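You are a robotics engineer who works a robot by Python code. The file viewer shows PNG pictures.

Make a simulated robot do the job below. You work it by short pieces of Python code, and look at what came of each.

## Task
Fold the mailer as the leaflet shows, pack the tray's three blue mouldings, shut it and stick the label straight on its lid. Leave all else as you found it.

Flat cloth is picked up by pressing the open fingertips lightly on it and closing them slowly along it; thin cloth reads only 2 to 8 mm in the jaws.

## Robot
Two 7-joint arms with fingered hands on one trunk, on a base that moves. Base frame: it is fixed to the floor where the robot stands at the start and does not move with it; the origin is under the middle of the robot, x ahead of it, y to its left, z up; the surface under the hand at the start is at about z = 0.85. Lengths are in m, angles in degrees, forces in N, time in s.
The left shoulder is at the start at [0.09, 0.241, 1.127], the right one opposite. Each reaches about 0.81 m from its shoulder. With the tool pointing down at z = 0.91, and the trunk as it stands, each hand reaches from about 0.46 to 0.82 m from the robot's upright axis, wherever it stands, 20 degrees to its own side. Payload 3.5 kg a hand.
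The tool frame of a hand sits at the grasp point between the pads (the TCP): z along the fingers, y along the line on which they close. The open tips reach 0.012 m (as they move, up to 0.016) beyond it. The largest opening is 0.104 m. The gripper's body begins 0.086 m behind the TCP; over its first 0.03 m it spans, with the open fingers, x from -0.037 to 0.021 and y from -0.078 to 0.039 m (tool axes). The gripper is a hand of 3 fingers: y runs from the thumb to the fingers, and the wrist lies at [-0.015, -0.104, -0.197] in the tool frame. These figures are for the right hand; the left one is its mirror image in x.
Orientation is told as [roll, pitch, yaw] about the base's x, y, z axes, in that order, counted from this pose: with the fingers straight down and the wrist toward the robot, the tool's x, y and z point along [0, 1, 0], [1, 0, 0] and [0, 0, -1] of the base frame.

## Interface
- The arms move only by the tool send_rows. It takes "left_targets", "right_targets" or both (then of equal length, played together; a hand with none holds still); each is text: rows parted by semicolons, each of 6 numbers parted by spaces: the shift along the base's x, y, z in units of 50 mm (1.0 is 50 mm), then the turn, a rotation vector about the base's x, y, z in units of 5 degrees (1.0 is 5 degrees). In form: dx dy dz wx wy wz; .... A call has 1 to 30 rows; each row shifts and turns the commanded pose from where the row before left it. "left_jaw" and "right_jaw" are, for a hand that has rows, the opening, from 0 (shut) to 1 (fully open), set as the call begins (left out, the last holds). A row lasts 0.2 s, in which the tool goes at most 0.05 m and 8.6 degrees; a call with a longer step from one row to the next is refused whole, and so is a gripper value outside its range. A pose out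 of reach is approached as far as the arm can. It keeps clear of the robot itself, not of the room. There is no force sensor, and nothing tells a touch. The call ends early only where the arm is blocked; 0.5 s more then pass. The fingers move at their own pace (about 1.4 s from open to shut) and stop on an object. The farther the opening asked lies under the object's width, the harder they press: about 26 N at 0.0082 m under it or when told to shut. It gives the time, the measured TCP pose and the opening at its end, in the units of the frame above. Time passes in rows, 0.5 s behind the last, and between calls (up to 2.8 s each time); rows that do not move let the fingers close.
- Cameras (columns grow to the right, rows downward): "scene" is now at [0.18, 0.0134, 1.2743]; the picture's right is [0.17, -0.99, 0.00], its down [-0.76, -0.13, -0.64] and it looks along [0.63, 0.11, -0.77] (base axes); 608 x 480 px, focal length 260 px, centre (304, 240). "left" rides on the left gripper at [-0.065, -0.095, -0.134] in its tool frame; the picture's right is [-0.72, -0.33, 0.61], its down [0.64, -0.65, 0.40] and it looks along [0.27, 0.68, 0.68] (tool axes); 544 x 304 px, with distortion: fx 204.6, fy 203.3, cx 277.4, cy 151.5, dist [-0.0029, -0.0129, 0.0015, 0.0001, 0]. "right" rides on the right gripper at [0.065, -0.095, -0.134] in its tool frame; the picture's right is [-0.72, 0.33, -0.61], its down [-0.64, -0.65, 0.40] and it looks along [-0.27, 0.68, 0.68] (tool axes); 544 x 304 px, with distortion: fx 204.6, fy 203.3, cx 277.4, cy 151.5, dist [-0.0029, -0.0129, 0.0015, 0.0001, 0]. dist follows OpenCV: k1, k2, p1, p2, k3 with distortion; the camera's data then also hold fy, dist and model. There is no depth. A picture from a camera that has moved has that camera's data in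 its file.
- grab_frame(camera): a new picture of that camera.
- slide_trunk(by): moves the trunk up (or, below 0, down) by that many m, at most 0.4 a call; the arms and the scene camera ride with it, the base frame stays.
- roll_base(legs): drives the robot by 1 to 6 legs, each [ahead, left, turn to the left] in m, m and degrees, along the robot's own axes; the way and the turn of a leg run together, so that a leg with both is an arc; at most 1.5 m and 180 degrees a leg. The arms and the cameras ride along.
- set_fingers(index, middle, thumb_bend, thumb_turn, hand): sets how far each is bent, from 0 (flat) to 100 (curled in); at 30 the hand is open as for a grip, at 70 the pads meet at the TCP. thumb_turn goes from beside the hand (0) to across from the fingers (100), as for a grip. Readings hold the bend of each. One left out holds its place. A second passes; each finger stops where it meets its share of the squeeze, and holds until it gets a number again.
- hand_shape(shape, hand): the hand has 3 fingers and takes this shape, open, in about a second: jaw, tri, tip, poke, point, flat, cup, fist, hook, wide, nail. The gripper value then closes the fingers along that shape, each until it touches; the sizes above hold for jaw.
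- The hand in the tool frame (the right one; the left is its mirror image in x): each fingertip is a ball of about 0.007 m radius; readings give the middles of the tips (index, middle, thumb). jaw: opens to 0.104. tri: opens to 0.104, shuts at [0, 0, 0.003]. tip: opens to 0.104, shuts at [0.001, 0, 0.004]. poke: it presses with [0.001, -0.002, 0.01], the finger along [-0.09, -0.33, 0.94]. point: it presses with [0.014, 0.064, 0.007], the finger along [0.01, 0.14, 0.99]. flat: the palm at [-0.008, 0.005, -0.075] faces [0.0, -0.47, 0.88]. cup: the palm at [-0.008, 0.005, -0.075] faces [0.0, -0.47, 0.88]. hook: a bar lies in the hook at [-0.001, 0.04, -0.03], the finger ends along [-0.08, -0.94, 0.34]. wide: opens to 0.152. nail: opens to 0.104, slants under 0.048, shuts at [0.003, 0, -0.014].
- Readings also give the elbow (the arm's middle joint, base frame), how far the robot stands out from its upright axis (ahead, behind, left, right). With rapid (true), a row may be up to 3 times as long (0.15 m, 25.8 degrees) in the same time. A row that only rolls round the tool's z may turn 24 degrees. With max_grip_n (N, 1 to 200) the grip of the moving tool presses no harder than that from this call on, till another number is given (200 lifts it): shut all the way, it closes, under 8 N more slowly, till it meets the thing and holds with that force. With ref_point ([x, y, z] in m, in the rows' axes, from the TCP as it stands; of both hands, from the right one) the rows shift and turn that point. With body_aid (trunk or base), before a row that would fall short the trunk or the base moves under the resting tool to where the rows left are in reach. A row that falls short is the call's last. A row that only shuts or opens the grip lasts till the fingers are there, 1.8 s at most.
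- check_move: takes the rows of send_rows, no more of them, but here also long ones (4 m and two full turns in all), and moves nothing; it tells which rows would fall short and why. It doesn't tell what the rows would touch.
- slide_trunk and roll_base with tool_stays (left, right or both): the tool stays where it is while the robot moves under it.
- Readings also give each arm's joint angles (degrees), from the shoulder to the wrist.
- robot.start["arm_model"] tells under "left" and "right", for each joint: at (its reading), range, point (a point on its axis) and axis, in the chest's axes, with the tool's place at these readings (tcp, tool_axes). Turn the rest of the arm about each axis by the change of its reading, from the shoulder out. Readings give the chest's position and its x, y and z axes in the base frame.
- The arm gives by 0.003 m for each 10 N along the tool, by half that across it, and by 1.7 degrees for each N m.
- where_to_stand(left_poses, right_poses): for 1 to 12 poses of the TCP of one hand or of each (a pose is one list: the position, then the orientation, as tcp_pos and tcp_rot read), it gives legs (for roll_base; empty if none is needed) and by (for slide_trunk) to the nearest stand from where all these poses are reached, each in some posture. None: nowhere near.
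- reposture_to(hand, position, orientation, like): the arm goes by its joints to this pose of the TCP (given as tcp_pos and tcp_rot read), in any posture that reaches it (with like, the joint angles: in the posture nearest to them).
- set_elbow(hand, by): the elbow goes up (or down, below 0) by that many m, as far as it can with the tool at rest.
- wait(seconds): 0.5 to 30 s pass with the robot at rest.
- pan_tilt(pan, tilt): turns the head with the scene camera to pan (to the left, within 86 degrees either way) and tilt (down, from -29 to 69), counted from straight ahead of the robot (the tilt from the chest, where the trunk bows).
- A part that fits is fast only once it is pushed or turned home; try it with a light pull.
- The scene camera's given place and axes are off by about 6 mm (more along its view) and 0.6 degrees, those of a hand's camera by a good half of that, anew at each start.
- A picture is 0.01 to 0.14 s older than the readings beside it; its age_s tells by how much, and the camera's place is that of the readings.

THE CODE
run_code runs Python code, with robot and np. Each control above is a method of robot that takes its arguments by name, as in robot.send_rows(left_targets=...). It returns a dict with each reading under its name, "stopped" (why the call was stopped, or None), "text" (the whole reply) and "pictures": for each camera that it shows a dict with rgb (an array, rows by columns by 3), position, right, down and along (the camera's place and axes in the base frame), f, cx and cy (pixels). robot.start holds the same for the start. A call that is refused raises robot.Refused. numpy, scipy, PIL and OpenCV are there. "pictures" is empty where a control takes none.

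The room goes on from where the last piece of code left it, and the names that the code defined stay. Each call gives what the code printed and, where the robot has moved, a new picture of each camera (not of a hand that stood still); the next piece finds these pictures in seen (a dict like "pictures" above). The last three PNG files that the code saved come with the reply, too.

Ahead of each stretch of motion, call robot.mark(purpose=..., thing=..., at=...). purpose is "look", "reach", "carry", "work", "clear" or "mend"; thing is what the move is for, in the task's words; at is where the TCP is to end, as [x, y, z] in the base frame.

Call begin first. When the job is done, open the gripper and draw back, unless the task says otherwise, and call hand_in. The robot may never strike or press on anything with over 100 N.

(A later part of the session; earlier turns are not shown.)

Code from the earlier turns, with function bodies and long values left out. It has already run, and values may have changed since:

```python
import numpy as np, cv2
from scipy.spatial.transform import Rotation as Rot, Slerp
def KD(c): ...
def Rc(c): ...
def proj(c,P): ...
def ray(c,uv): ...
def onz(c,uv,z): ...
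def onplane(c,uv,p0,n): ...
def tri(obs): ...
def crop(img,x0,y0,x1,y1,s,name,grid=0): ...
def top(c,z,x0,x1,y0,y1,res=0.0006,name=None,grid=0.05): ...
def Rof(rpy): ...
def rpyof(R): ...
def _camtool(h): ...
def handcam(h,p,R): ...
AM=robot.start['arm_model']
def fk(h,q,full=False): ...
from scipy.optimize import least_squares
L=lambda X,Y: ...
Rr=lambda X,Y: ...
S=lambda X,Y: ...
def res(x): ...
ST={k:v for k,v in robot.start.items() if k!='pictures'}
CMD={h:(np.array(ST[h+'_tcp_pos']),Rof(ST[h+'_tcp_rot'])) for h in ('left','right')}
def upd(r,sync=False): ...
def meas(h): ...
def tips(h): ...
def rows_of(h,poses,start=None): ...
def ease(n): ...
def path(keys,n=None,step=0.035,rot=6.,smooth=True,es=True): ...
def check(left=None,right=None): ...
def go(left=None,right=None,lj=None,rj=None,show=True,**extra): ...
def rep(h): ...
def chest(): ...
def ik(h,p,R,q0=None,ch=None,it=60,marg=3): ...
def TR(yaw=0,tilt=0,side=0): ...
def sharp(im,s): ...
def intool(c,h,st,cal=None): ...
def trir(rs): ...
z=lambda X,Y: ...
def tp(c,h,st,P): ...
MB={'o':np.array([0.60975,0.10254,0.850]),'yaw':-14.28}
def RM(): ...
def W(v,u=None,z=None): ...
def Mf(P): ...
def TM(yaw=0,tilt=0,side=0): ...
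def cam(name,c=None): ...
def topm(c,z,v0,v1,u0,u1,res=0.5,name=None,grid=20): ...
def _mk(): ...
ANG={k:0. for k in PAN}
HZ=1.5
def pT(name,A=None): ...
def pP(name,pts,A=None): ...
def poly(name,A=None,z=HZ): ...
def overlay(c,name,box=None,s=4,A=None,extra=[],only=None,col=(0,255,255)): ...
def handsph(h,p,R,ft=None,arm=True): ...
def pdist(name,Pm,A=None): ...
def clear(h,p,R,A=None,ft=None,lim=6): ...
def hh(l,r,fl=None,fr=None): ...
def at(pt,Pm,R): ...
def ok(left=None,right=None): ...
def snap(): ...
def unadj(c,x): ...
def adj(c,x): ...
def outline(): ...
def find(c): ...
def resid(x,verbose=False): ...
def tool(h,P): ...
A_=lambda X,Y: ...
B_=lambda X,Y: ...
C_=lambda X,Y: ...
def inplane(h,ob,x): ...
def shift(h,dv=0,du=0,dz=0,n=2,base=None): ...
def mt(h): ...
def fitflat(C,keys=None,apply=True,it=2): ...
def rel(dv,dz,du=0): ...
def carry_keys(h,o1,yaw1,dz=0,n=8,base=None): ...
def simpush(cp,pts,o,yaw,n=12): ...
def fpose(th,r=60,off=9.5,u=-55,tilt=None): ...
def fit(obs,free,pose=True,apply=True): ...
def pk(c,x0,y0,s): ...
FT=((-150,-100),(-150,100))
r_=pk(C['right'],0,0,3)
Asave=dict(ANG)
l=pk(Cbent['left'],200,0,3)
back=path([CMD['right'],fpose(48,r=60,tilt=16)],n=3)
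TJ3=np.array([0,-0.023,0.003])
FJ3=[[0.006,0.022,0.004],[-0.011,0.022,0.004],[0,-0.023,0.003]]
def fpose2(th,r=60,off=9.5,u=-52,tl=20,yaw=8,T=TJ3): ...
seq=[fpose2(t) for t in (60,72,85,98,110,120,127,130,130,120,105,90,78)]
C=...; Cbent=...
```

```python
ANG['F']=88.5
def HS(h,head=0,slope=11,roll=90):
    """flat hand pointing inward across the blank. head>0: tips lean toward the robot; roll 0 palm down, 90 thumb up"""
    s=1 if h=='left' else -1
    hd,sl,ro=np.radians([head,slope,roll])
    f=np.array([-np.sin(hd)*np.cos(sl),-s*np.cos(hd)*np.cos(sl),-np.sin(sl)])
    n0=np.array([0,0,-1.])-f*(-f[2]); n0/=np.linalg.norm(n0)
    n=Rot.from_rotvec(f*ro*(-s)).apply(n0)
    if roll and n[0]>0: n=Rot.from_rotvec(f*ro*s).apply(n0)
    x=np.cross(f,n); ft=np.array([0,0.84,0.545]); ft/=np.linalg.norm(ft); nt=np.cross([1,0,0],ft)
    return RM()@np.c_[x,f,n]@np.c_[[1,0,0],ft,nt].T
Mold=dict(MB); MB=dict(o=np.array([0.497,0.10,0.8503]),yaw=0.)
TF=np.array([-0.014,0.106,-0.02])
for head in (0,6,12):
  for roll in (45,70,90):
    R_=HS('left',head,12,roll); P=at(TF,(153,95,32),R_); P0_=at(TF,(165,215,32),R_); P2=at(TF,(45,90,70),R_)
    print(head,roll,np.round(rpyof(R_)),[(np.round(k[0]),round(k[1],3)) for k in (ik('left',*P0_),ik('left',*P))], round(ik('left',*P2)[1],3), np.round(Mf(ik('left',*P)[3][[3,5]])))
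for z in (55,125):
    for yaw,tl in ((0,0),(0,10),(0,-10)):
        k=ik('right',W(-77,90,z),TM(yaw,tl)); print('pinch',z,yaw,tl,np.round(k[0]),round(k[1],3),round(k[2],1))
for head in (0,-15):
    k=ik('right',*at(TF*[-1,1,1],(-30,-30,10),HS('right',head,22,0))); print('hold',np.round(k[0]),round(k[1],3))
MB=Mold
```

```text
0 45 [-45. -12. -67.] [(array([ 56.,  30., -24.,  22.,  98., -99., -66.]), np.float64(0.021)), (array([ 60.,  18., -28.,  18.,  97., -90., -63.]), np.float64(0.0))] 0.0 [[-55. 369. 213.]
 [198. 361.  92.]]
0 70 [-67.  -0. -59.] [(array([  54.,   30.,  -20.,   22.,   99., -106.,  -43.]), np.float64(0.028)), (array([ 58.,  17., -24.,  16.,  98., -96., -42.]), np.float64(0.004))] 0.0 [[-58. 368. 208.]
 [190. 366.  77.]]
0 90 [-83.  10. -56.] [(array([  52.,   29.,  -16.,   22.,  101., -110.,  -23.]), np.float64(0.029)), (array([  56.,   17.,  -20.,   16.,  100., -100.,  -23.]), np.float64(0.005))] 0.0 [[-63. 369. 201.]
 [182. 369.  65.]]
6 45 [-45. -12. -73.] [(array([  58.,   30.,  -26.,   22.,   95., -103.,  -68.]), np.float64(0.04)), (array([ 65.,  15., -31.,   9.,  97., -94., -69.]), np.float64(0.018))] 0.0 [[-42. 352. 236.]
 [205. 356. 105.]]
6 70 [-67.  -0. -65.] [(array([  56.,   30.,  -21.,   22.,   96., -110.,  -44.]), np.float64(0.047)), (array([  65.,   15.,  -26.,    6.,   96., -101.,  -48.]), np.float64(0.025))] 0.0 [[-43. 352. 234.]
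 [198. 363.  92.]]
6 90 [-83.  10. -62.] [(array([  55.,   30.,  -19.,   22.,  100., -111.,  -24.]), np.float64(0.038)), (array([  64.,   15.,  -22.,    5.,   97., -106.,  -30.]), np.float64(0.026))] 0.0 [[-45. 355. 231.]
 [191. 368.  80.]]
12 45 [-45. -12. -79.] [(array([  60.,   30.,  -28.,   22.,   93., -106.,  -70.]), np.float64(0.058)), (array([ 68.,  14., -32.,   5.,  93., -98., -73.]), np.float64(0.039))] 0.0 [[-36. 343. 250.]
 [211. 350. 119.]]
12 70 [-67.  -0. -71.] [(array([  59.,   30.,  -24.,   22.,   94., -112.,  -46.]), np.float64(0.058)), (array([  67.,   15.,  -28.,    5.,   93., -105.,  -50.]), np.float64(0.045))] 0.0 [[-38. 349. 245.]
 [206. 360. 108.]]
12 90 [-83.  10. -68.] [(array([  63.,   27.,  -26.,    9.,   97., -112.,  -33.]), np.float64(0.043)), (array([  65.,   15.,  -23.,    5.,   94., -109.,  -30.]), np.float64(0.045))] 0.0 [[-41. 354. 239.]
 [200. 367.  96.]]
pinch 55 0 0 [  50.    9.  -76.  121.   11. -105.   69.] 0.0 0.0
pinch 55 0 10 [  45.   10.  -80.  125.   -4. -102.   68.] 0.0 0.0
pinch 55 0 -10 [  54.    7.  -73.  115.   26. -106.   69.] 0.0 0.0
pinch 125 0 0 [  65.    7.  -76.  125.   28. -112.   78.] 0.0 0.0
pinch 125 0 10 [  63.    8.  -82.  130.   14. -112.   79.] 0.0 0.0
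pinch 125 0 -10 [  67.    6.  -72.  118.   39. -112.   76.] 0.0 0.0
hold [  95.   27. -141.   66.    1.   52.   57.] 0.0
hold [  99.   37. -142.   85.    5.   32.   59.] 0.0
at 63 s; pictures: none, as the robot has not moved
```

```python
def chest_at(by,xy=None,hd=None):
    """by: trunk height relative to the start"""
    rx,ry,rh=ST['robot x, y, heading']
    if xy is not None: rx,ry=xy
    if hd is not None: rh=hd
    Rz=Rot.from_euler('z',rh,degrees=True).as_matrix(); t=by/0.09
    return np.array([rx,ry,0])+Rz@[0.0695-0.030*t,0,1.1306+0.089*t], Rz@Rot.from_euler('y',11.26-4.56*t,degrees=True).as_matrix()
def ikm(h,P,ch=None,n=12):
    rng=np.random.default_rng(1); rg=np.array(AM[h]['range']); out=[]
    for i in range(n):
        q0=np.array(ST[h+'_joint angles'])+ (rng.normal(size=7)*30 if i else 0)
        k=ik(h,*P,q0=q0,ch=ch)
        if k[1]<0.001 and k[2]<0.5: out.append((min((k[0]-rg[:,0]).min(),(rg[:,1]-k[0]).min()),np.round(k[0]),round(k[3][3][2],3)))
    out.sort(key=lambda t:-t[0]); return (round(out[0][0]),out[0][1].tolist(),out[0][2]) if out else None
Mold=dict(MB); MB=dict(o=np.array([0.497,0.10,0.8503]),yaw=0.)
for by in (0.0,0.03):
    ch=chest_at(by); print('by',by)
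    for head,roll in ((0,90),(6,90),(6,60)):
        R_=HS('left',head,13,roll); print(' L',head,roll,ikm('left',at(TF,(160,215,32),R_),ch),ikm('left',at(TF,(153,95,32),R_),ch),ikm('left',at(TF,(45,90,70),R_),ch))
    for z,yaw,tl in ((55,0,0),(125,0,0),(125,10,15),(125,20,15)): print(' pinch',z,yaw,tl,ikm('right',(W(-77,90,z),TM(yaw,tl)),ch))
    for head in (0,-15): print(' hold',head,ikm('right',at(TF*[-1,1,1],(-10,-30,10),HS('right',head,24,0)),ch))
MB=Mold
sc=C['scene']
for n,uv in [('post',(62,292)),('post2',(52,328)),('yellow',(100,252))]: print(n,onz(sc,uv,0.87))
crop(sc['rgb'],0,200,220,380,5,'a.png',20)
```

```text
by 0.0
 L 0 90 (20, [57.0, 51.0, -53.0, 55.0, 144.0, -94.0, -11.0], np.float64(0.995)) (32, [52.0, 39.0, -41.0, 66.0, 130.0, -83.0, 2.0], np.float64(0.954)) (38, [26.0, 41.0, -17.0, 104.0, 119.0, -77.0, 21.0], np.float64(0.91))
 L 6 90 (9, [66.0, 44.0, -59.0, 39.0, 142.0, -106.0, -16.0], np.float64(1.002)) (25, [62.0, 37.0, -54.0, 54.0, 137.0, -90.0, -6.0], np.float64(0.978)) (30, [41.0, 51.0, -39.0, 96.0, 134.0, -73.0, 10.0], np.float64(0.961))
 L 6 60 (15, [69.0, 44.0, -62.0, 39.0, 136.0, -100.0, -45.0], np.float64(1.014)) (30, [67.0, 37.0, -60.0, 53.0, 133.0, -85.0, -33.0], np.float64(0.996)) (38, [48.0, 52.0, -44.0, 96.0, 126.0, -71.0, -14.0], np.float64(0.978))
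 pinch 55 0 0 (11, [93.0, 6.0, -90.0, 130.0, 47.0, -104.0, 102.0], np.float64(1.085))
 pinch 125 0 0 (8, [102.0, 6.0, -81.0, 130.0, 61.0, -107.0, 102.0], np.float64(1.138))
 pinch 125 10 15 (3, [90.0, 8.0, -80.0, 141.0, 36.0, -112.0, 90.0], np.float64(1.075))
 pinch 125 20 15 None
 hold 0 (45, [79.0, 44.0, -79.0, 84.0, 119.0, -68.0, -77.0], np.float64(1.041))
 hold -15 (43, [78.0, 55.0, -83.0, 101.0, 114.0, -52.0, -60.0], np.float64(1.053))
by 0.03
 L 0 90 (17, [58.0, 45.0, -56.0, 42.0, 143.0, -98.0, -17.0], np.float64(1.016)) (29, [52.0, 35.0, -42.0, 56.0, 129.0, -86.0, -4.0], np.float64(0.979)) (37, [25.0, 39.0, -19.0, 97.0, 117.0, -78.0, 16.0], np.float64(0.932))
 L 6 90 None (22, [64.0, 31.0, -60.0, 40.0, 140.0, -93.0, -14.0], np.float64(1.01)) (32, [40.0, 48.0, -41.0, 90.0, 132.0, -75.0, 5.0], np.float64(0.981))
 L 6 60 None (27, [67.0, 31.0, -62.0, 40.0, 133.0, -88.0, -40.0], np.float64(1.021)) (38, [46.0, 49.0, -46.0, 90.0, 126.0, -72.0, -19.0], np.float64(0.998))
 pinch 55 0 0 (11, [85.0, 8.0, -91.0, 128.0, 39.0, -104.0, 97.0], np.float64(1.077))
 pinch 125 0 0 (10, [96.0, 7.0, -84.0, 129.0, 54.0, -105.0, 100.0], np.float64(1.142))
 pinch 125 10 15 (4, [98.0, 11.0, -93.0, 140.0, 35.0, -101.0, 100.0], np.float64(1.144))
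 pinch 125 20 15 None
 hold 0 (45, [72.0, 40.0, -75.0, 77.0, 116.0, -70.0, -81.0], np.float64(1.049))
 hold -15 (49, [56.0, 48.0, -58.0, 95.0, 101.0, -63.0, -60.0], np.float64(1.017))
post [0.5979 0.6234 0.87  ]
post2 [0.5159 0.617  0.87  ]
yellow [0.6945 0.5704 0.87  ]
at 63 s; pictures: a.png
```

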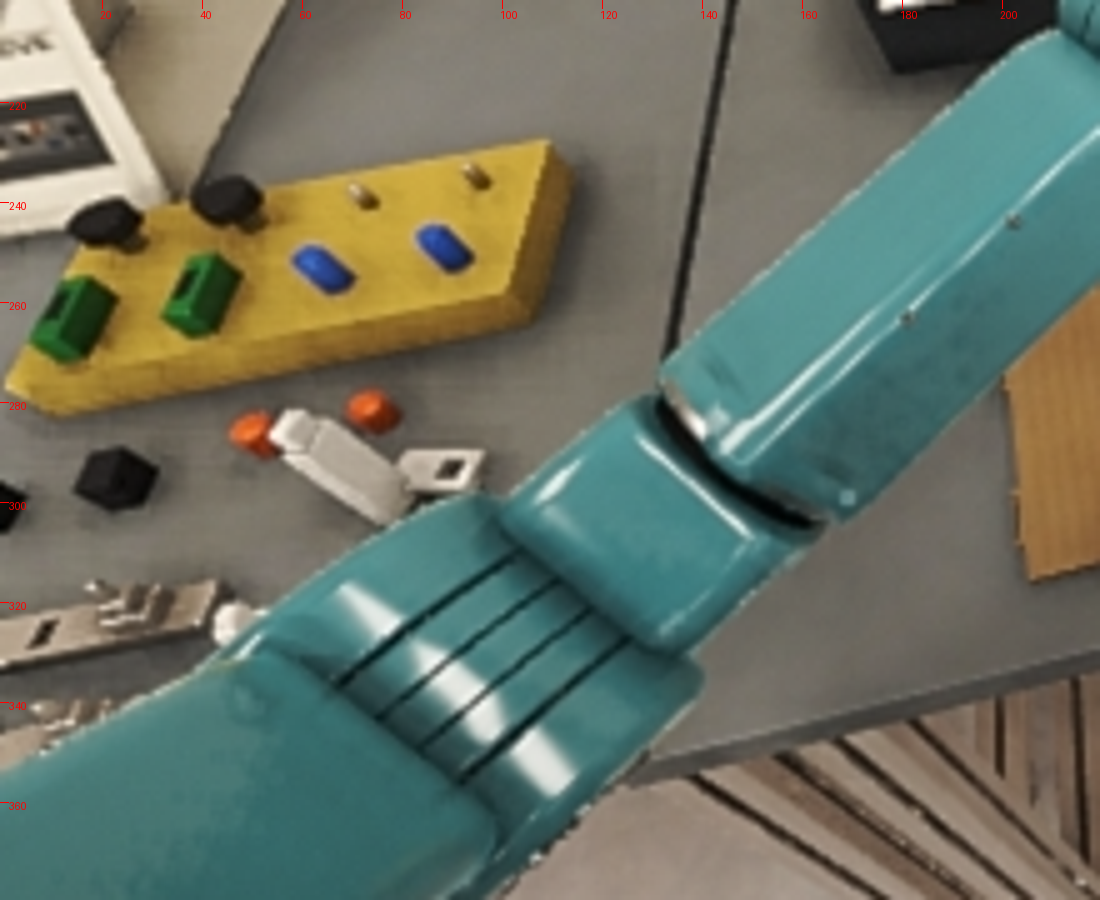

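```python
CMD['right']=meas('right')
st=CMD['left']; l1=(W(60,215,120),TM(-72,8))
pL=path([st,(st[0]+[0,0.003,0.035],st[1]),(W(35,110,95),TM(-68,3)),l1],n=9)
g0=(W(-77.5,-50,59),TM(0,3)); g1=(W(-77.5,85,59),TM(0,2))
pR=path([CMD['right'],g0],n=4)+path([g0,g1],n=6)
print(min(hh(a,b,None,FJ3)[0] for a,b in zip(pL+[pL[-1]],pR)),[clear('right',*b,None,FJ3) for b in pR],[clear('left',*a) for a in pL])
if ok(pL+[pL[-1]],pR):
    robot.mark(purpose='reach',thing='mailer front wall',at=g1[0].tolist())
    go(pL,pR)
    robot.mark(purpose='reach',thing='mailer back wall',at=l1[0].tolist())
    upd(robot.hand_shape(shape='flat',hand='left')); mt('left'); mt('right')
    upd(robot.slide_trunk(by=-0.06,tool_stays='both')); rep('left'); rep('right'); print(ST['left_elbow'],ST['right_elbow'],ST['left_fingertips'])
    C=snap(); overlay(C['right'],'a.png',(0,0,380,304),3,extra=tips('left'))
```

```text
70 [{}, {}, {}, {}, {}, {}, {}, {}, {}, {}] [{}, {}, {}, {}, {}, {}, {}, {}, {}]
left t 67.3 pos [0.6088 0.2903 0.97  ] rpy [-0.4, -7.9, -67.9] err mm [-0.5  0.4 -0.3] deg [-0.1  0.4 -0. ] gap 0.1024 bend [31.0, 30.0, 31.0, 97.0] q [42.2, 39.6, -25.3, 105.2, 68.5, -74.7, -18.2]
right t 67.3 pos [0.4829 0.1491 0.9083] rpy [-0.2, -1.8, 3.9] err mm [ 1.5 -1.3 -1. ] deg [-0.2  0.2 -0.2] gap 0.0299 bend [58.0, 58.0, 59.0, 100.0] q [59.0, 16.5, -75.6, 114.8, 21.1, -90.5, 64.8]
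left tips [[76.5, 128.1, 151.0], [101.1, 124.4, 149.6], [26.6, 157.5, 171.7]] [[-0.011, 0.0918, -0.0192], [0.0113, 0.1027, -0.0164], [-0.0494, 0.0516, -0.0454]]
right tips [[-52.6, 89.5, 54.4], [-55.0, 72.8, 54.1], [-99.3, 82.3, 54.1]] [[0.0062, 0.0232, 0.0043], [-0.0105, 0.0209, 0.0046], [-0.0011, -0.0234, 0.0032]]
left t 69.8 pos [0.6085 0.2904 0.9705] rpy [-0.3, -7.8, -67.8] err mm [-0.8  0.5  0.2] deg [0.1 0.4 0.1] gap 0.0 bend [2.0, 0.0, 70.0, 0.0] q [50.1, 41.1, -22.5, 111.5, 71.6, -82.5, -11.1]
right t 69.8 pos [0.4832 0.1491 0.9081] rpy [-0.1, -1.9, 3.9] err mm [ 1.8 -1.3 -1.2] deg [-0.1  0.1 -0.2] gap 0.0299 bend [58.0, 58.0, 59.0, 100.0] q [66.1, 14.5, -71.0, 121.7, 26.9, -101.0, 65.7]
[0.4161, 0.5889, 1.0] [0.3094, -0.1271, 1.0033] [[-0.0102, 0.0933, -0.0194], [0.0108, 0.1066, -0.0187], [-0.0396, 0.0551, -0.0472]]
at 70 s; pictures: scene, right, left, a.png
```

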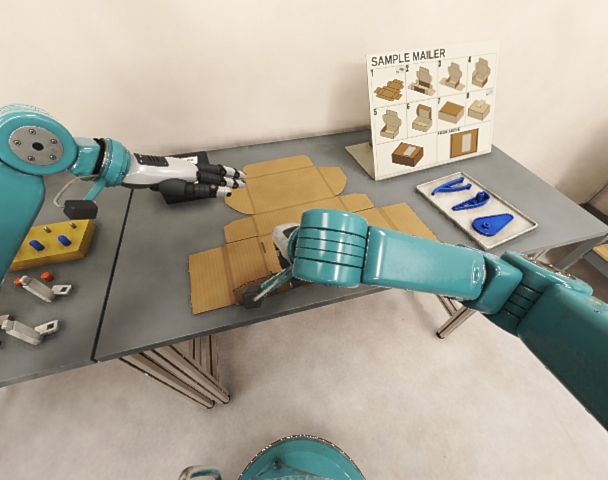

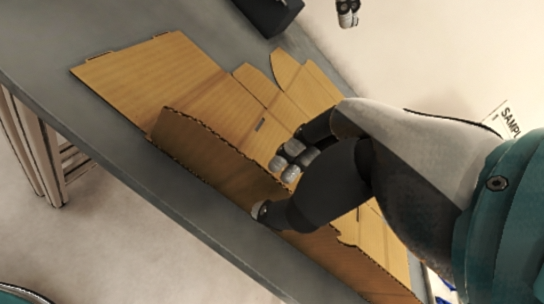

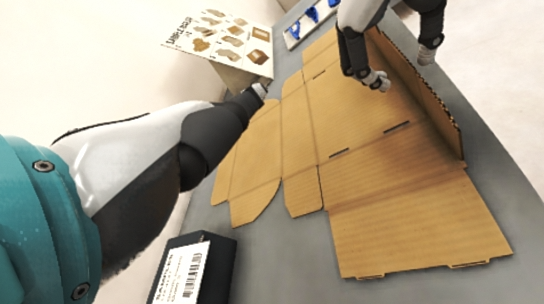

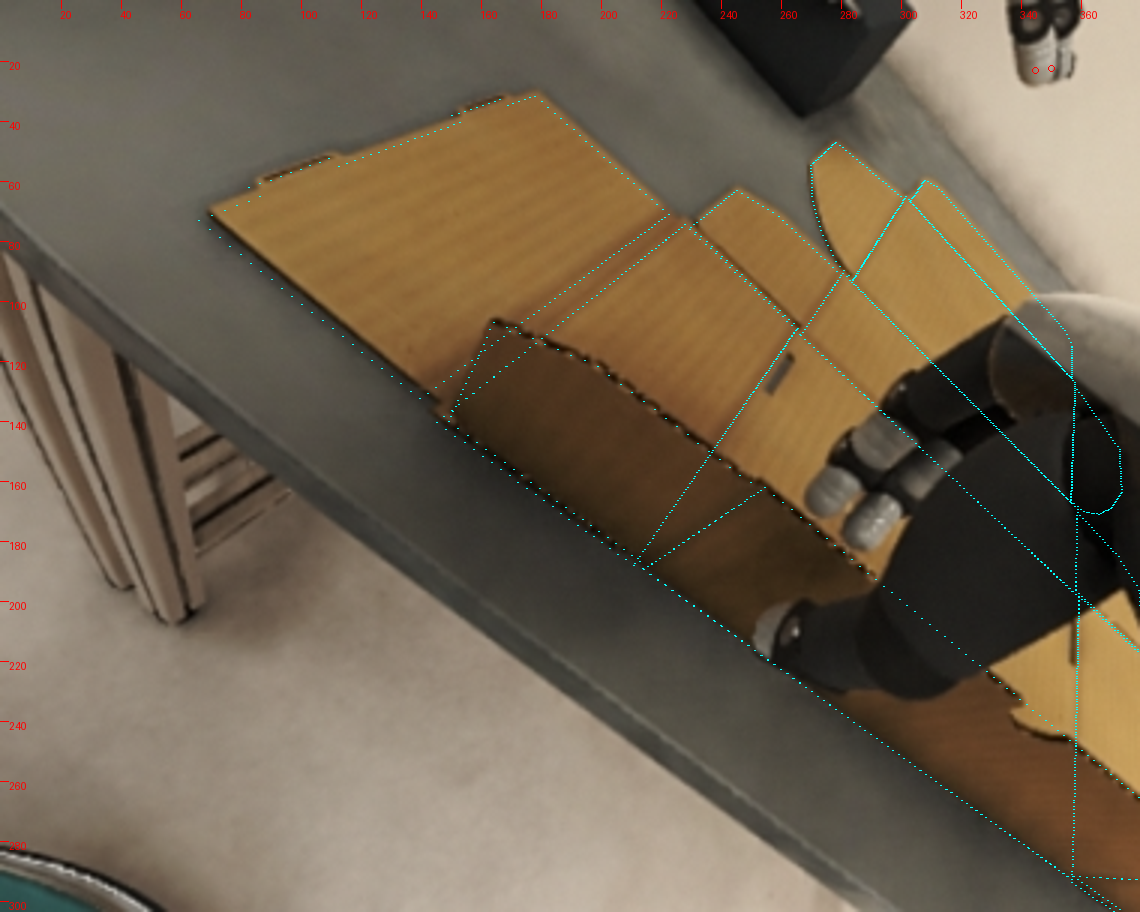

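```python
crop(C['left']['rgb'],325,225,525,295,6,'b.png',20)
r=upd(robot.set_fingers(thumb_bend=8,thumb_turn=0,hand='left')); print(ST['left_fingertips'],ST['left_bend'])
C=snap(); crop(C['scene']['rgb'],40,130,270,250,5,'a.png',20)
```

```text
[[-0.0102, 0.0933, -0.0194], [0.0108, 0.1066, -0.0187], [-0.1004, 0.004, -0.065]] [2.0, 0.0, 33.0, 4.0]
at 71 s; pictures: scene, left, b.png, a.png
```

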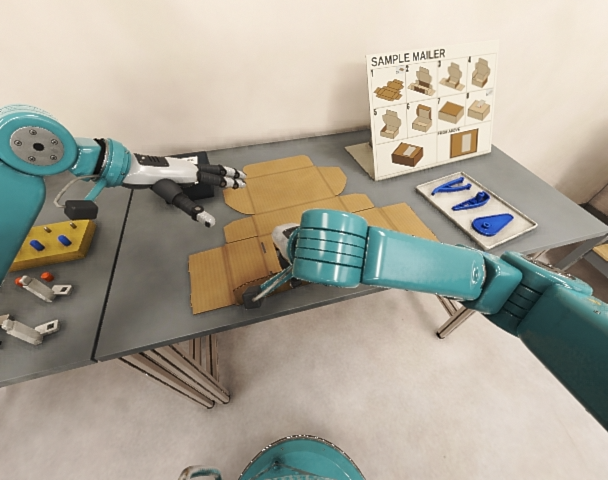

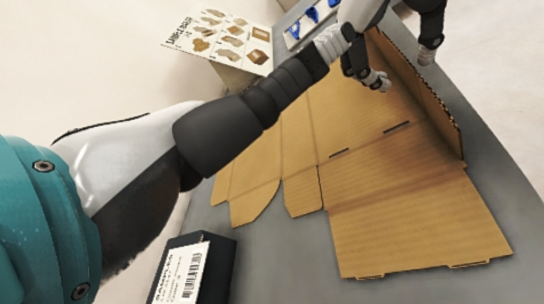

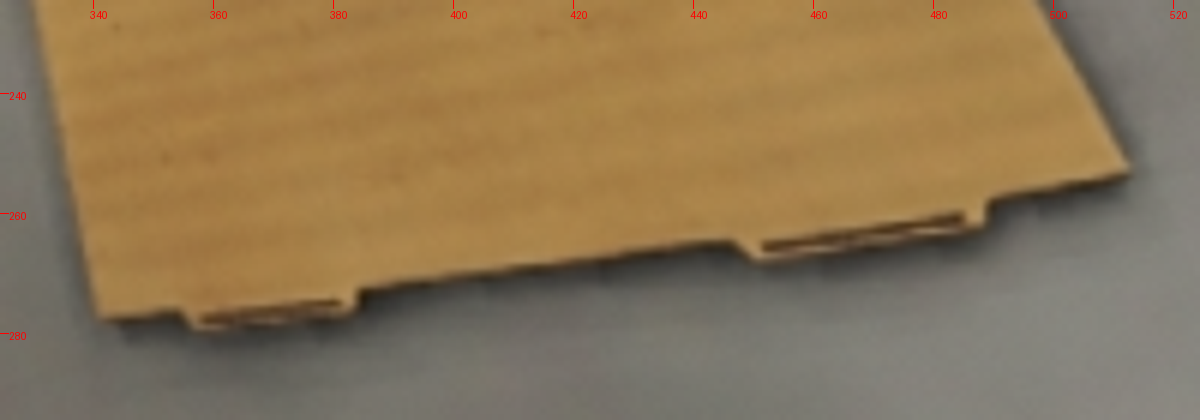

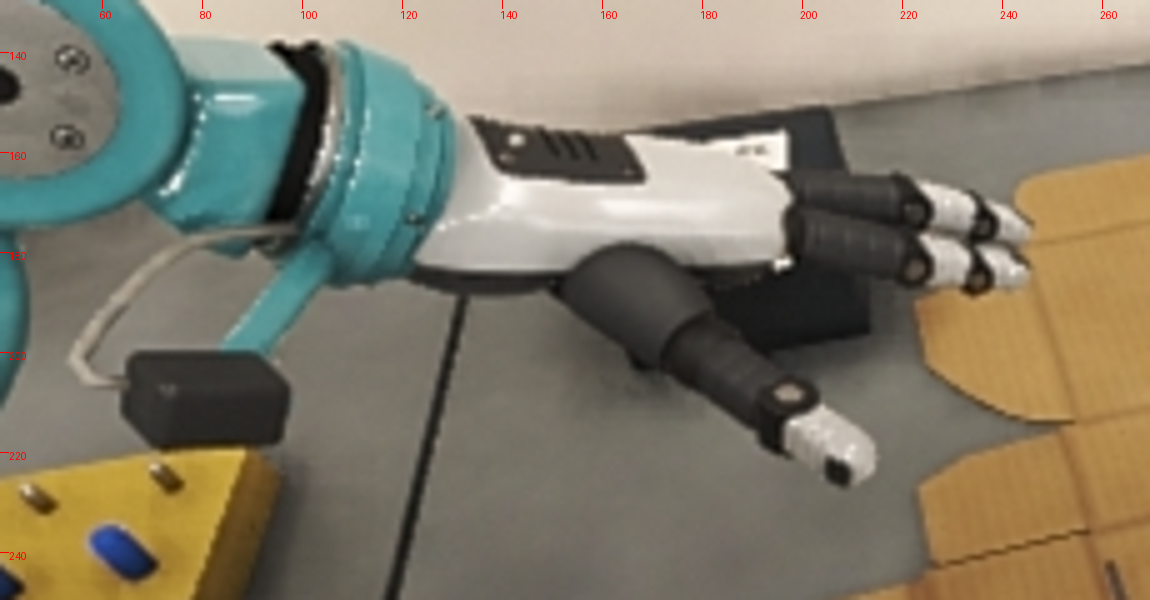

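```python
TF=np.array(ST['left_fingertips'][0]); print(ST['left_fingertips'])
CMD['left']=meas('left'); CMD['right']=meas('right')
o1=np.array([0.497,0.072])
pull=carry_keys('right',o1,0,3,8)
Mold=dict(MB); Mnew=dict(o=np.r_[o1,0.8503],yaw=0.); MB=Mnew
ax=np.array([202,99,0.]); ax/=np.linalg.norm(ax); piv=W(72,-270,0)
def tiltpose(P,a):
    Rt=Rot.from_rotvec(RM()@ax*np.radians(a)).as_matrix(); return (piv+Rt@(P[0]-piv),Rt@P[1])
lift=[tiltpose(pull[-1],a) for a in ease(6)*9.5]
print(Mf(lift[-1][0]))
RLh=HS('left',5,20,95); sb=at(TF,(172,205,75),RLh)
pL=path([CMD['left'],sb],n=14)
print(Mf(sb[0]+sb[1]@np.array([0.015,-0.104,-0.197])), ik('left',*sb))
MB=Mold
pR=pull+lift
print(check(pL,pR))
```

```text
[[-0.0102, 0.0933, -0.0194], [0.0108, 0.1066, -0.0187], [-0.1004, 0.004, -0.065]]
[-69.163   68.5139 123.8211]
[233.4258 456.7995 137.6736] (array([  59.9442,   31.0965,  -21.5283,   42.2142,  107.8304, -109.832 ,    5.1565]), np.float64(0.00015339065468586676), np.float64(0.013317744686349326), array([[0.1836, 0.3871, 1.1596],
       [0.2008, 0.4518, 1.1596],
       [0.2706, 0.4816, 1.1103],
       [0.4515, 0.5369, 1.0122],
       [0.5417, 0.546 , 0.9888],
       [0.7303, 0.5294, 0.9882],
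       [0.7074, 0.482 , 0.972 ]]))
every row is in reach
left fingertips at the last pose, as now bent (base frame): [[0.669, 0.277, 0.926], [0.673, 0.273, 0.901], [0.671, 0.34, 1.044]]
right fingertips at the last pose, as now bent (base frame): [[0.45, 0.148, 0.97], [0.449, 0.131, 0.968], [0.403, 0.141, 0.972]]
at 71 s; pictures: scene
```

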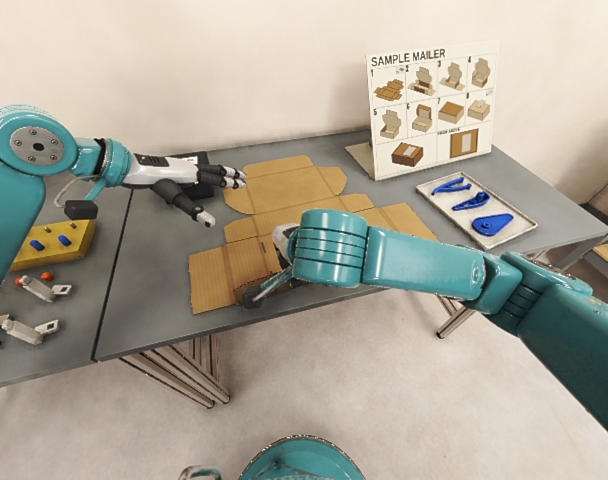

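```python
pL=path([CMD['left'],sb],rot=6.3); print(len(pL),len(pR))
robot.mark(purpose='reach',thing='mailer front wall',at=CMD['right'][0].tolist())
go(right=[CMD['right']],rj=0.0,max_grip_n=18); mt('right')
pR=pull+lift; pR=[CMD['right']]*max(0,len(pL)-len(pR))+pR
robot.mark(purpose='carry',thing='mailer blank, tilt up for the back wall',at=pR[-1][0].tolist())
go(pL,pR); MB=Mnew; mt('left'); mt('right'); print(ST['left_elbow'],ST['right_elbow'])
C=snap()
overlay(C['scene'],'a.png',(130,130,450,370),3.6,extra=tips('left')); overlay(C['right'],'b.png',(0,0,400,304),3,extra=tips('left'))
```

```text
14 14
right t 73.2 pos [0.482  0.1482 0.9088] rpy [-0.1, -1.8, 3.8] err mm [-1.1  0.3 -0.2] deg [ 0.   0.  -0.1] gap 0.0 bend [70.0, 71.0, 69.0, 100.0] q [66.1, 14.4, -71.1, 121.8, 26.8, -101.2, 65.9]
right tips [[-72.2, 93.0, 54.8], [-71.8, 72.9, 56.1], [-85.0, 84.6, 55.4]] [[0.0103, 0.0047, 0.0038], [-0.0098, 0.0052, 0.0026], [0.0018, -0.0081, 0.0028]]
left t 76.5 pos [0.6078 0.3468 0.944 ] rpy [-82.9, 19.6, -59.9] err mm [ 0.6 -1.  -0.4] deg [0.2 0.2 0. ] gap 0.1645 bend [1.0, 0.0, 11.0, 0.0] q [59.8, 30.6, -19.8, 42.3, 106.3, -110.5, 5.7]
right t 76.5 pos [0.426  0.1407 0.9737] rpy [8.4, 2.5, 0.1] err mm [-1.8  0.2 -0.4] deg [-0.   0.1  0.2] gap 0.0 bend [71.0, 71.0, 69.0, 100.0] q [80.9, 20.9, -71.0, 134.6, 49.6, -103.0, 87.2]
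left tips [[175.0, 204.5, 75.8], [177.0, 200.3, 50.0], [175.6, 311.5, 218.8]] [[-0.0117, 0.0936, -0.0219], [0.0108, 0.1066, -0.0187], [-0.108, -0.0413, -0.0885]]
right tips [[-67.6, 72.9, 120.0], [-66.0, 59.4, 119.2], [-78.6, 67.9, 121.8]] [[0.0037, 0.0036, 0.0038], [-0.0098, 0.0052, 0.0026], [-0.0011, -0.0075, 0.0018]]
[0.4484, 0.5368, 1.012] [0.3273, -0.1644, 1.0726]
at 76 s; pictures: scene, right, left, a.png, b.png
```

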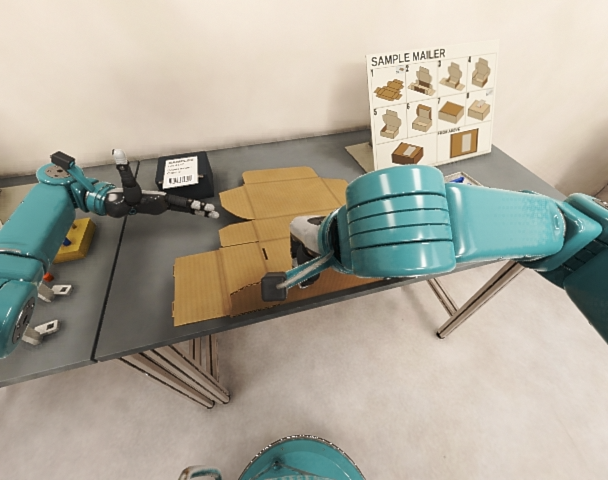

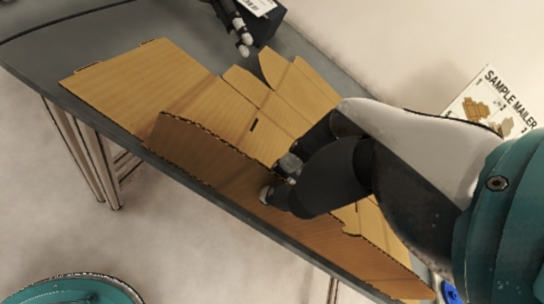

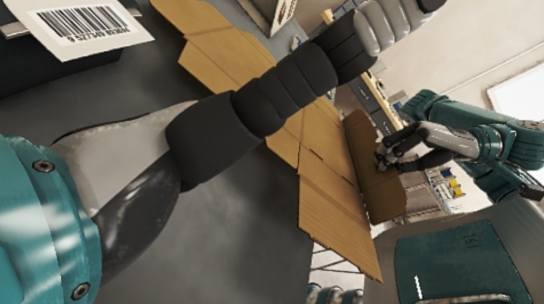

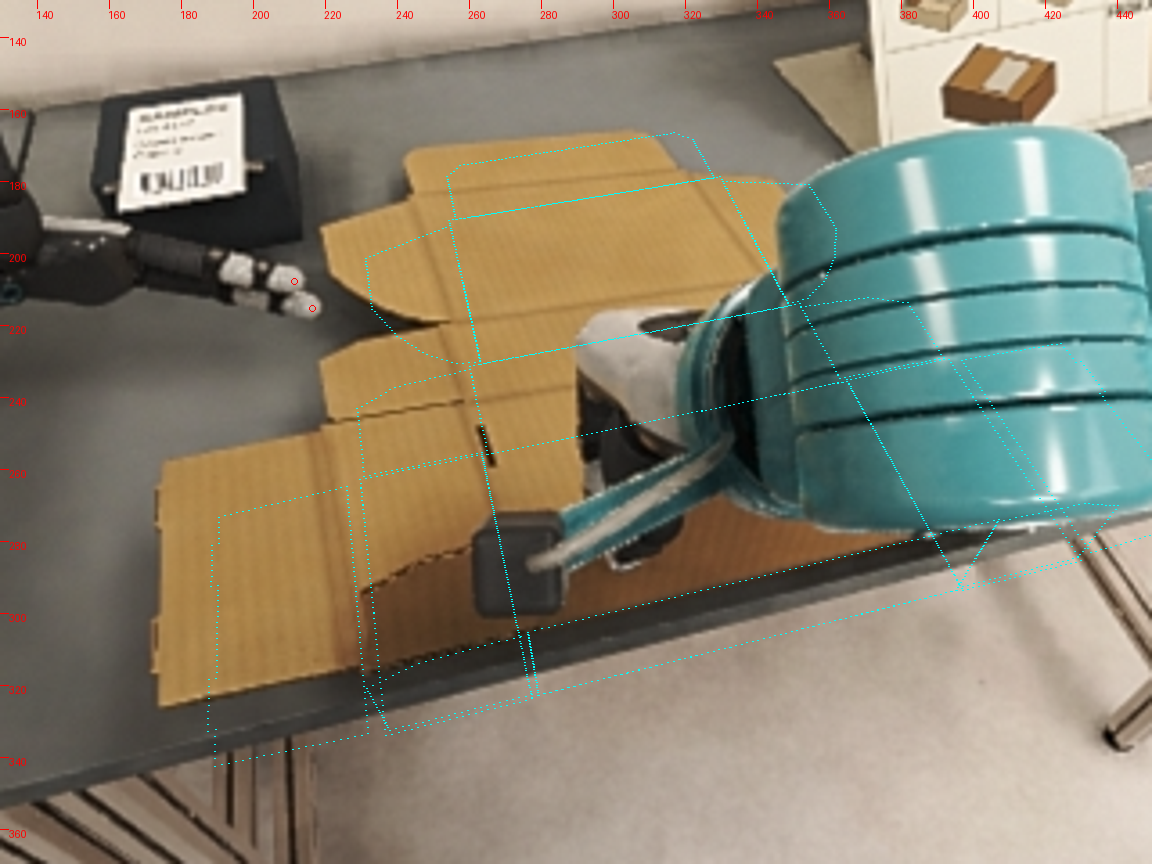

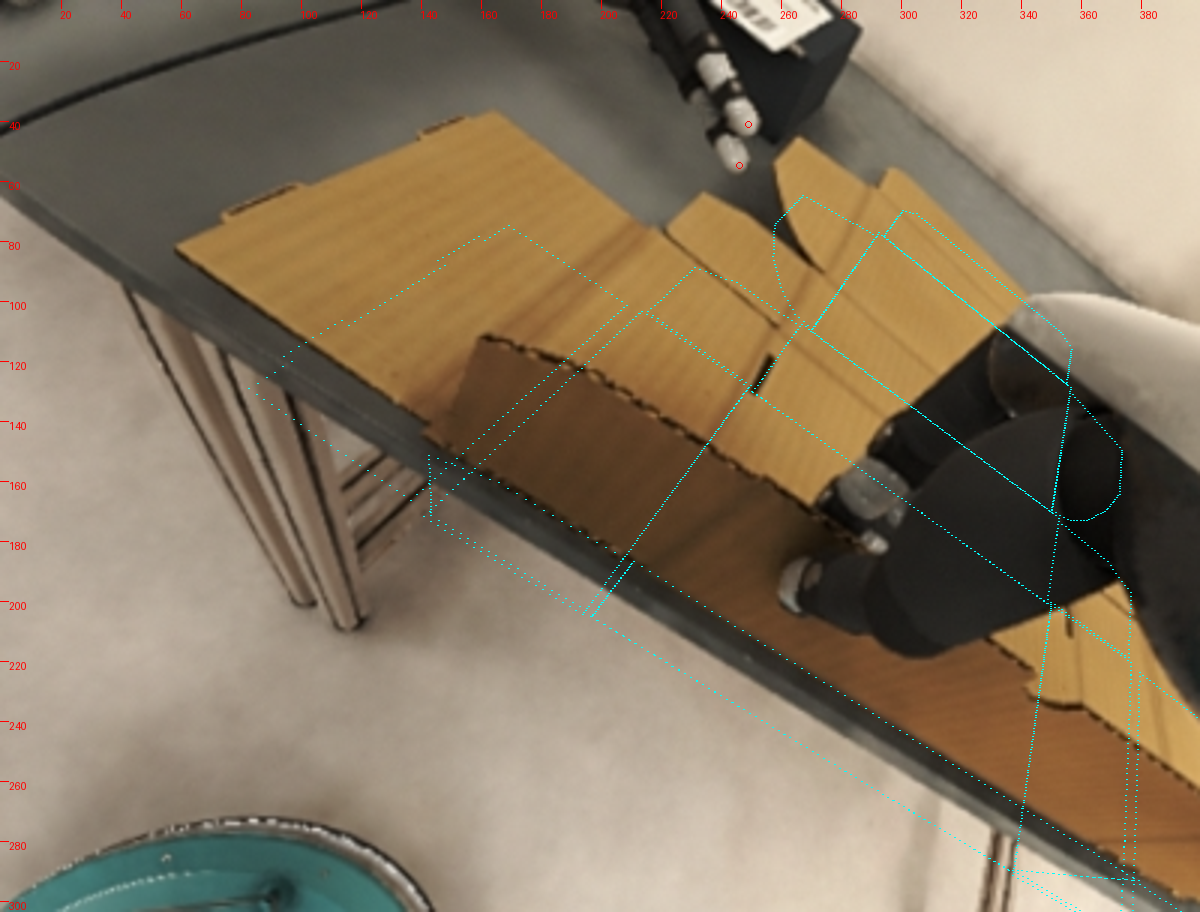

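```python
def T2(c1,box1,p1,c2,box2,p2):
    P,e=tri([(c1,(box1[0]+p1[0]/box1[2]-.5,box1[1]+p1[1]/box1[2]-.5)),(c2,(box2[0]+p2[0]/box2[2]-.5,box2[1]+p2[1]/box2[2]-.5))]); return np.round(Mf(P),1),e
for n,a,b in [('notch',(445,325),(824,271)),('ear',(321,360),(704,192)),('wing',(321,226),(799,137)),('slit',(464,402),(780,326)),('sideB',(164,462),(497,110)),('sideF',(160,707),(177,246))]:
    print(n,T2(C['scene'],(130,130,3.6),a,C['right'],(0,0,3),b))
def rays(c,box,p,zs): return [np.round(Mf(onz(c,(box[0]+p[0]/box[2]-.5,box[1]+p[1]/box[2]-.5),MB['o'][2]+z/1000)),1) for z in zs]
print(rays(C['scene'],(130,130,3.6),(445,325),[30,40,50]))
overlay(C['left'],'a.png',(140,0,420,304),3.4,only=[],extra=[W(153,107,z) for z in (0,30,40,50)]+[W(72,269,z) for z in (0,60,70,80)]+[W(274,171,z) for z in (0,30,40,50)])
```

```text
notch (array([138.9, 123.1,  53.9]), [array([ 0.5, -0.1]), array([-0.5, -0.3])])
ear (array([123.7, 197. ,  58.3]), [array([-0.3,  0.3]), array([0.6, 0.1])])
wing (array([269. , 193.4,  39.7]), [array([-0.1,  0. ]), array([0.1, 0. ])])
slit (array([ 70.4, 122.5,  60.7]), [array([-0.2,  0.1]), array([0.3, 0.1])])
sideB (array([ 57.4, 272.4,  74.8]), [array([ 0., -0.]), array([-0.,  0.])])
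sideF (array([-81.5, 261.4,  91.1]), [array([-0. , -0.1]), array([-0.1,  0.2])])
[array([163.3, 124.3,  30. ]), array([153.1, 124.2,  40. ]), array([142.9, 124.2,  50. ])]
at 76 s; pictures: a.png
```

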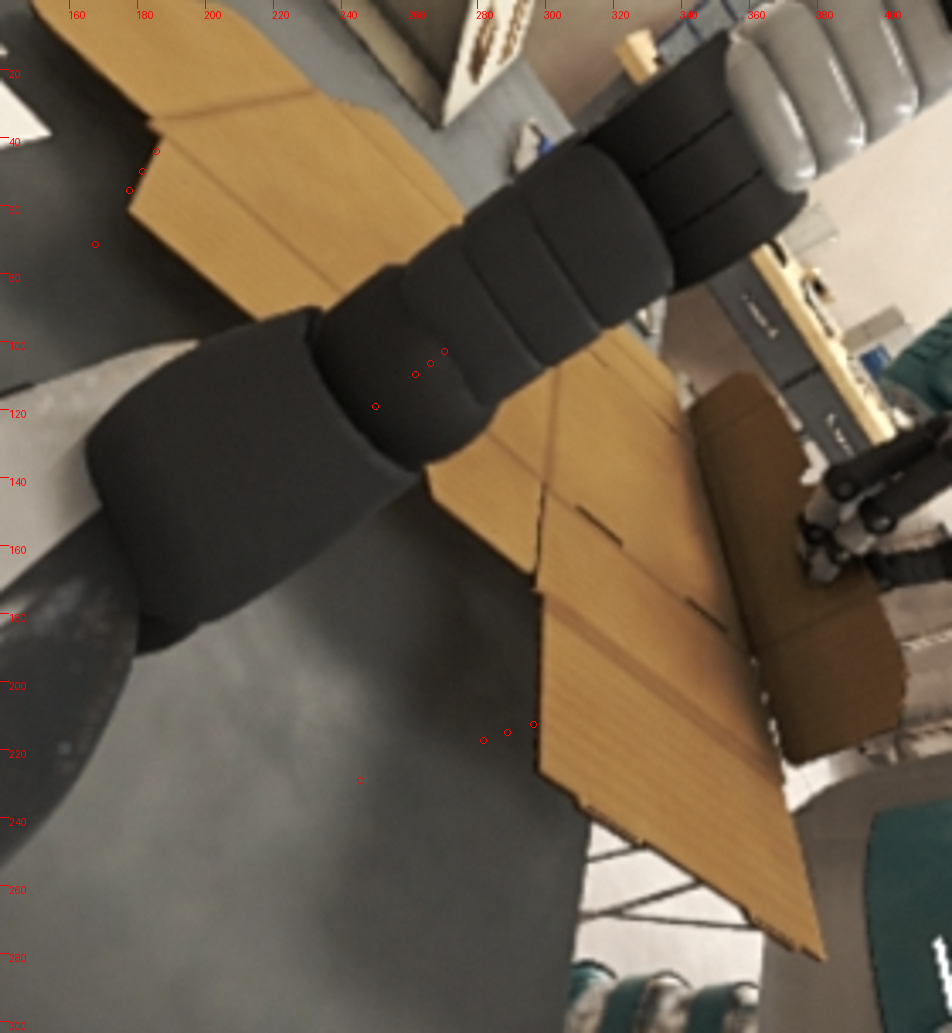

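```python
flat=np.array([(152,110,3),(133,187.5,3),(274,171,3),(79,116,3),(72,269.5,3),(-72,269.5,3)],float)
got=np.array([(141,123.1,51.5),(123.7,197,58.3),(269,193.4,39.7),(70.4,122.5,60.7),(57.4,272.4,74.8),(-81.5,261.4,91.1)])
Rf,_=Rot.align_vectors(got-got.mean(0),flat-flat.mean(0)); t=got.mean(0)-Rf.apply(flat.mean(0))
print(Rf.as_euler('xyz',degrees=True),t,np.round(Rf.apply(flat)+t-got,1))
tgt=Rf.apply([150,90,0])+t; print(tgt,Rf.apply([-77,85,57])+t,Mf(meas('right')[0]))
TF=np.array(ST['left_fingertips'][0])
R1=HS('left',3,18,95)
k1=at(TF,(160,196,44),R1); k2=at(TF,(148,140,37),R1); k3=at(TF,(tgt[0],tgt[1],35),R1)
pL=path([CMD['left'],k1,k2,k3],n=9)
print(Mf(ik('left',*k3)[3][[3,4,5]]))
if ok(pL):
    robot.mark(purpose='reach',thing='mailer back wall',at=k3[0].tolist())
    go(pL); mt('left'); print(ST['left_elbow'])
    C=snap(); overlay(C['scene'],'a.png',(130,150,330,290),5.5,extra=tips('left'),only=[]); overlay(C['right'],'b.png',(160,0,340,140),6,extra=tips('left'),only=[])
```

```text
[5.0009 7.1771 4.2638] [ 2.9018  1.1834 56.8083] [[ 5.7 -1.6 -1.2]
 [-0.7  0.2  1.1]
 [-5.4 -2.2  0.6]
 [ 3.7 -0.4 -0.8]
 [ 0.1  1.8 -0.7]
 [-3.5  2.2  1. ]]
[145.6261 101.7304  45.8516] [-71.2118  75.5867 130.118 ] [-71.   68.7 123.4]
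[[-73.7254 429.5453 109.1717]
 [ 15.7543 415.7325  85.2046]
 [195.877  357.5646  87.2276]]
left t 78.7 pos [0.5759 0.2402 0.8992] rpy [-84.3, 17.8, -58.2] err mm [-0.2 -2.2 -1.3] deg [-0.1  0.2  0.2] gap 0.1651 bend [1.0, 0.0, 10.0, 0.0] q [49.1, 21.9, -19.5, 55.8, 103.8, -96.1, 10.4]
left tips [[146.2, 99.7, 32.4], [147.7, 94.6, 7.8], [141.4, 213.1, 172.4]] [[-0.0108, 0.0942, -0.0223], [0.0108, 0.1066, -0.0187], [-0.1078, -0.0427, -0.0879]]
[0.4231, 0.5009, 0.9603]
at 79 s; pictures: scene, left, a.png, b.png
```

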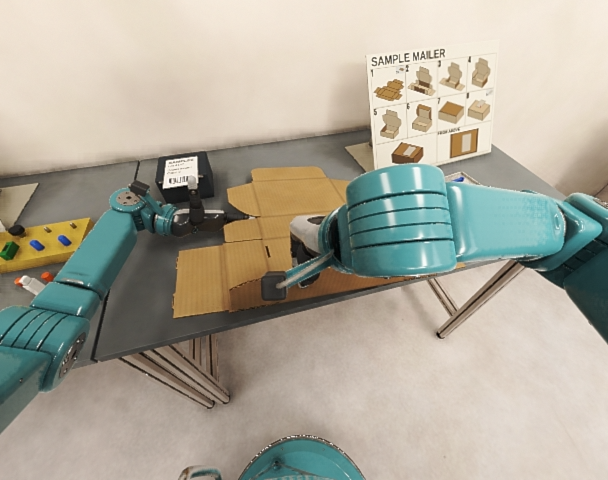

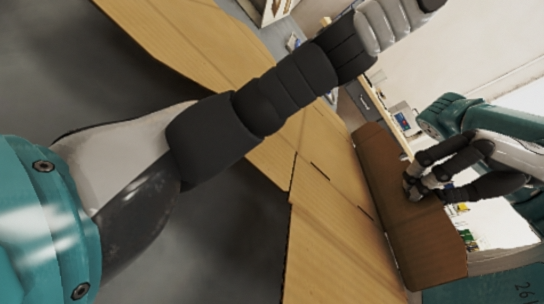

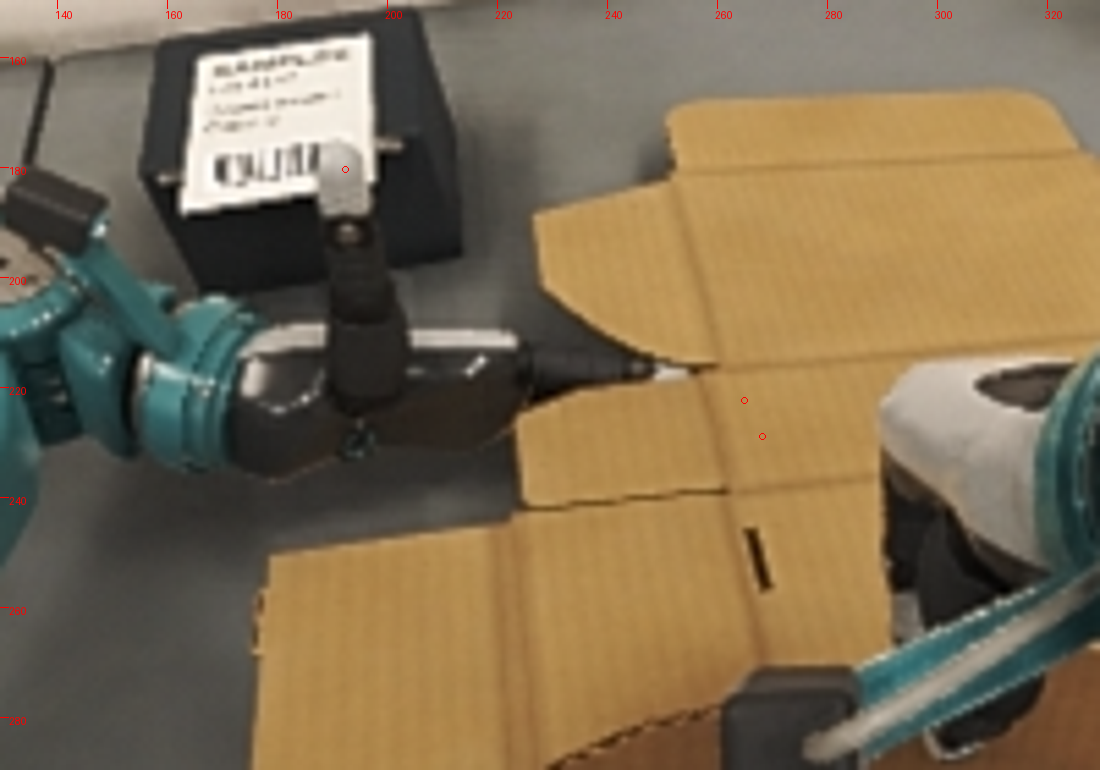

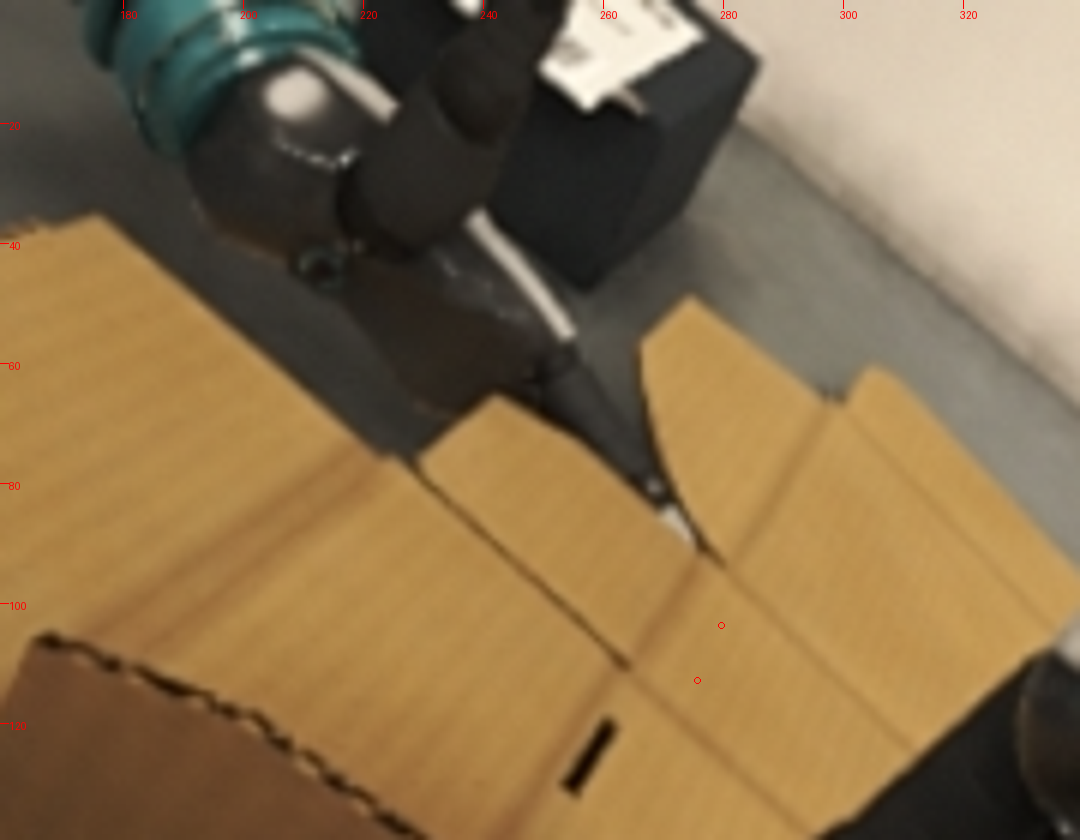

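```python
got=[]
for n,a,b in [('notch',(718,364),(724,566)),('ear',(517,414),(496,394)),('wing',(533,215),(691,295)),('slit',(727,491),(629,667)),('sideB',(270,556),(99,213))]:
    g=T2(C['scene'],(130,150,5.5),a,C['right'],(160,0,6),b); print(n,g); got.append(g[0])
pin=Mf(tips('right')); pinch=(pin[2]+(pin[0]+pin[1])/2)/2
got=np.array(got+[pinch]); flat=np.array([(151.5,107,3),(133,187.5,3),(274,171,3),(78,115,3),(72,269.5,3),(-78.5,84,55)],float)
Rf,_=Rot.align_vectors(got-got.mean(0),flat-flat.mean(0)); t=got.mean(0)-Rf.apply(flat.mean(0))
print(Rf.as_euler('xyz',degrees=True),t,np.round(Rf.apply(flat)+t-got,1))
ix=Mf(tips('left'))[0]; print('index in blank',Rf.inv().apply(ix-t))
```

```text
notch (array([164.5, 108.5,  37.7]), [array([-0.5,  0.1]), array([0.5, 0.3])])
ear (array([134.4, 187.1,  58.4]), [array([-0.6,  0.4]), array([0.9, 0.2])])
wing (array([268.5, 173.6,  47.3]), [array([-0.3,  0.1]), array([0.3, 0.1])])
slit (array([ 82.8, 115. ,  51.9]), [array([-0.1,  0. ]), array([0.1, 0.1])])
sideB (array([ 68.4, 265.7,  79.1]), [array([-0.2,  0.3]), array([ 0.5, -0.1])])
[9.2344 5.9675 2.4489] [ 6.0691 -3.3076 40.5308] [[-10.3  -0.2   7.1]
 [ -0.6  -0.2   1.2]
 [  5.8   3.   -5. ]
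 [ -1.8  -2.    1.8]
 [  2.7  -0.5  -0.1]
 [  4.3  -0.2  -5. ]]
index in blank [144.462   96.8209  -8.6795]
at 79 s; pictures: none, as the robot has not moved
```

```python
CMD['right']=meas('right')
dn=(W(-83,82,57),TM(2,11))
pR=path([CMD['right'],dn],n=6)
if ok(None,pR):
    robot.mark(purpose='carry',thing='mailer blank, front back onto the table',at=dn[0].tolist())
    go(right=pR); mt('right'); mt('left')
    C=snap(); overlay(C['scene'],'a.png',(130,130,450,370),3.6,extra=tips('left')); overlay(C['right'],'b.png',(0,0,400,304),3,extra=tips('left'))
```

```text
right hand would fall short: row 6 (row 6: the arm would meet the robot's body; short by 0.006 m and 1.0 degrees; the last pose is in reach with the trunk moved by 0.05 m; with body_aid the robot looks for a place from which the rows are in reach)
right fingertips at the last pose, as now bent (base frame): [[0.419, 0.159, 0.904], [0.421, 0.145, 0.905], [0.407, 0.155, 0.904]]
at 79 s; pictures: scene
```

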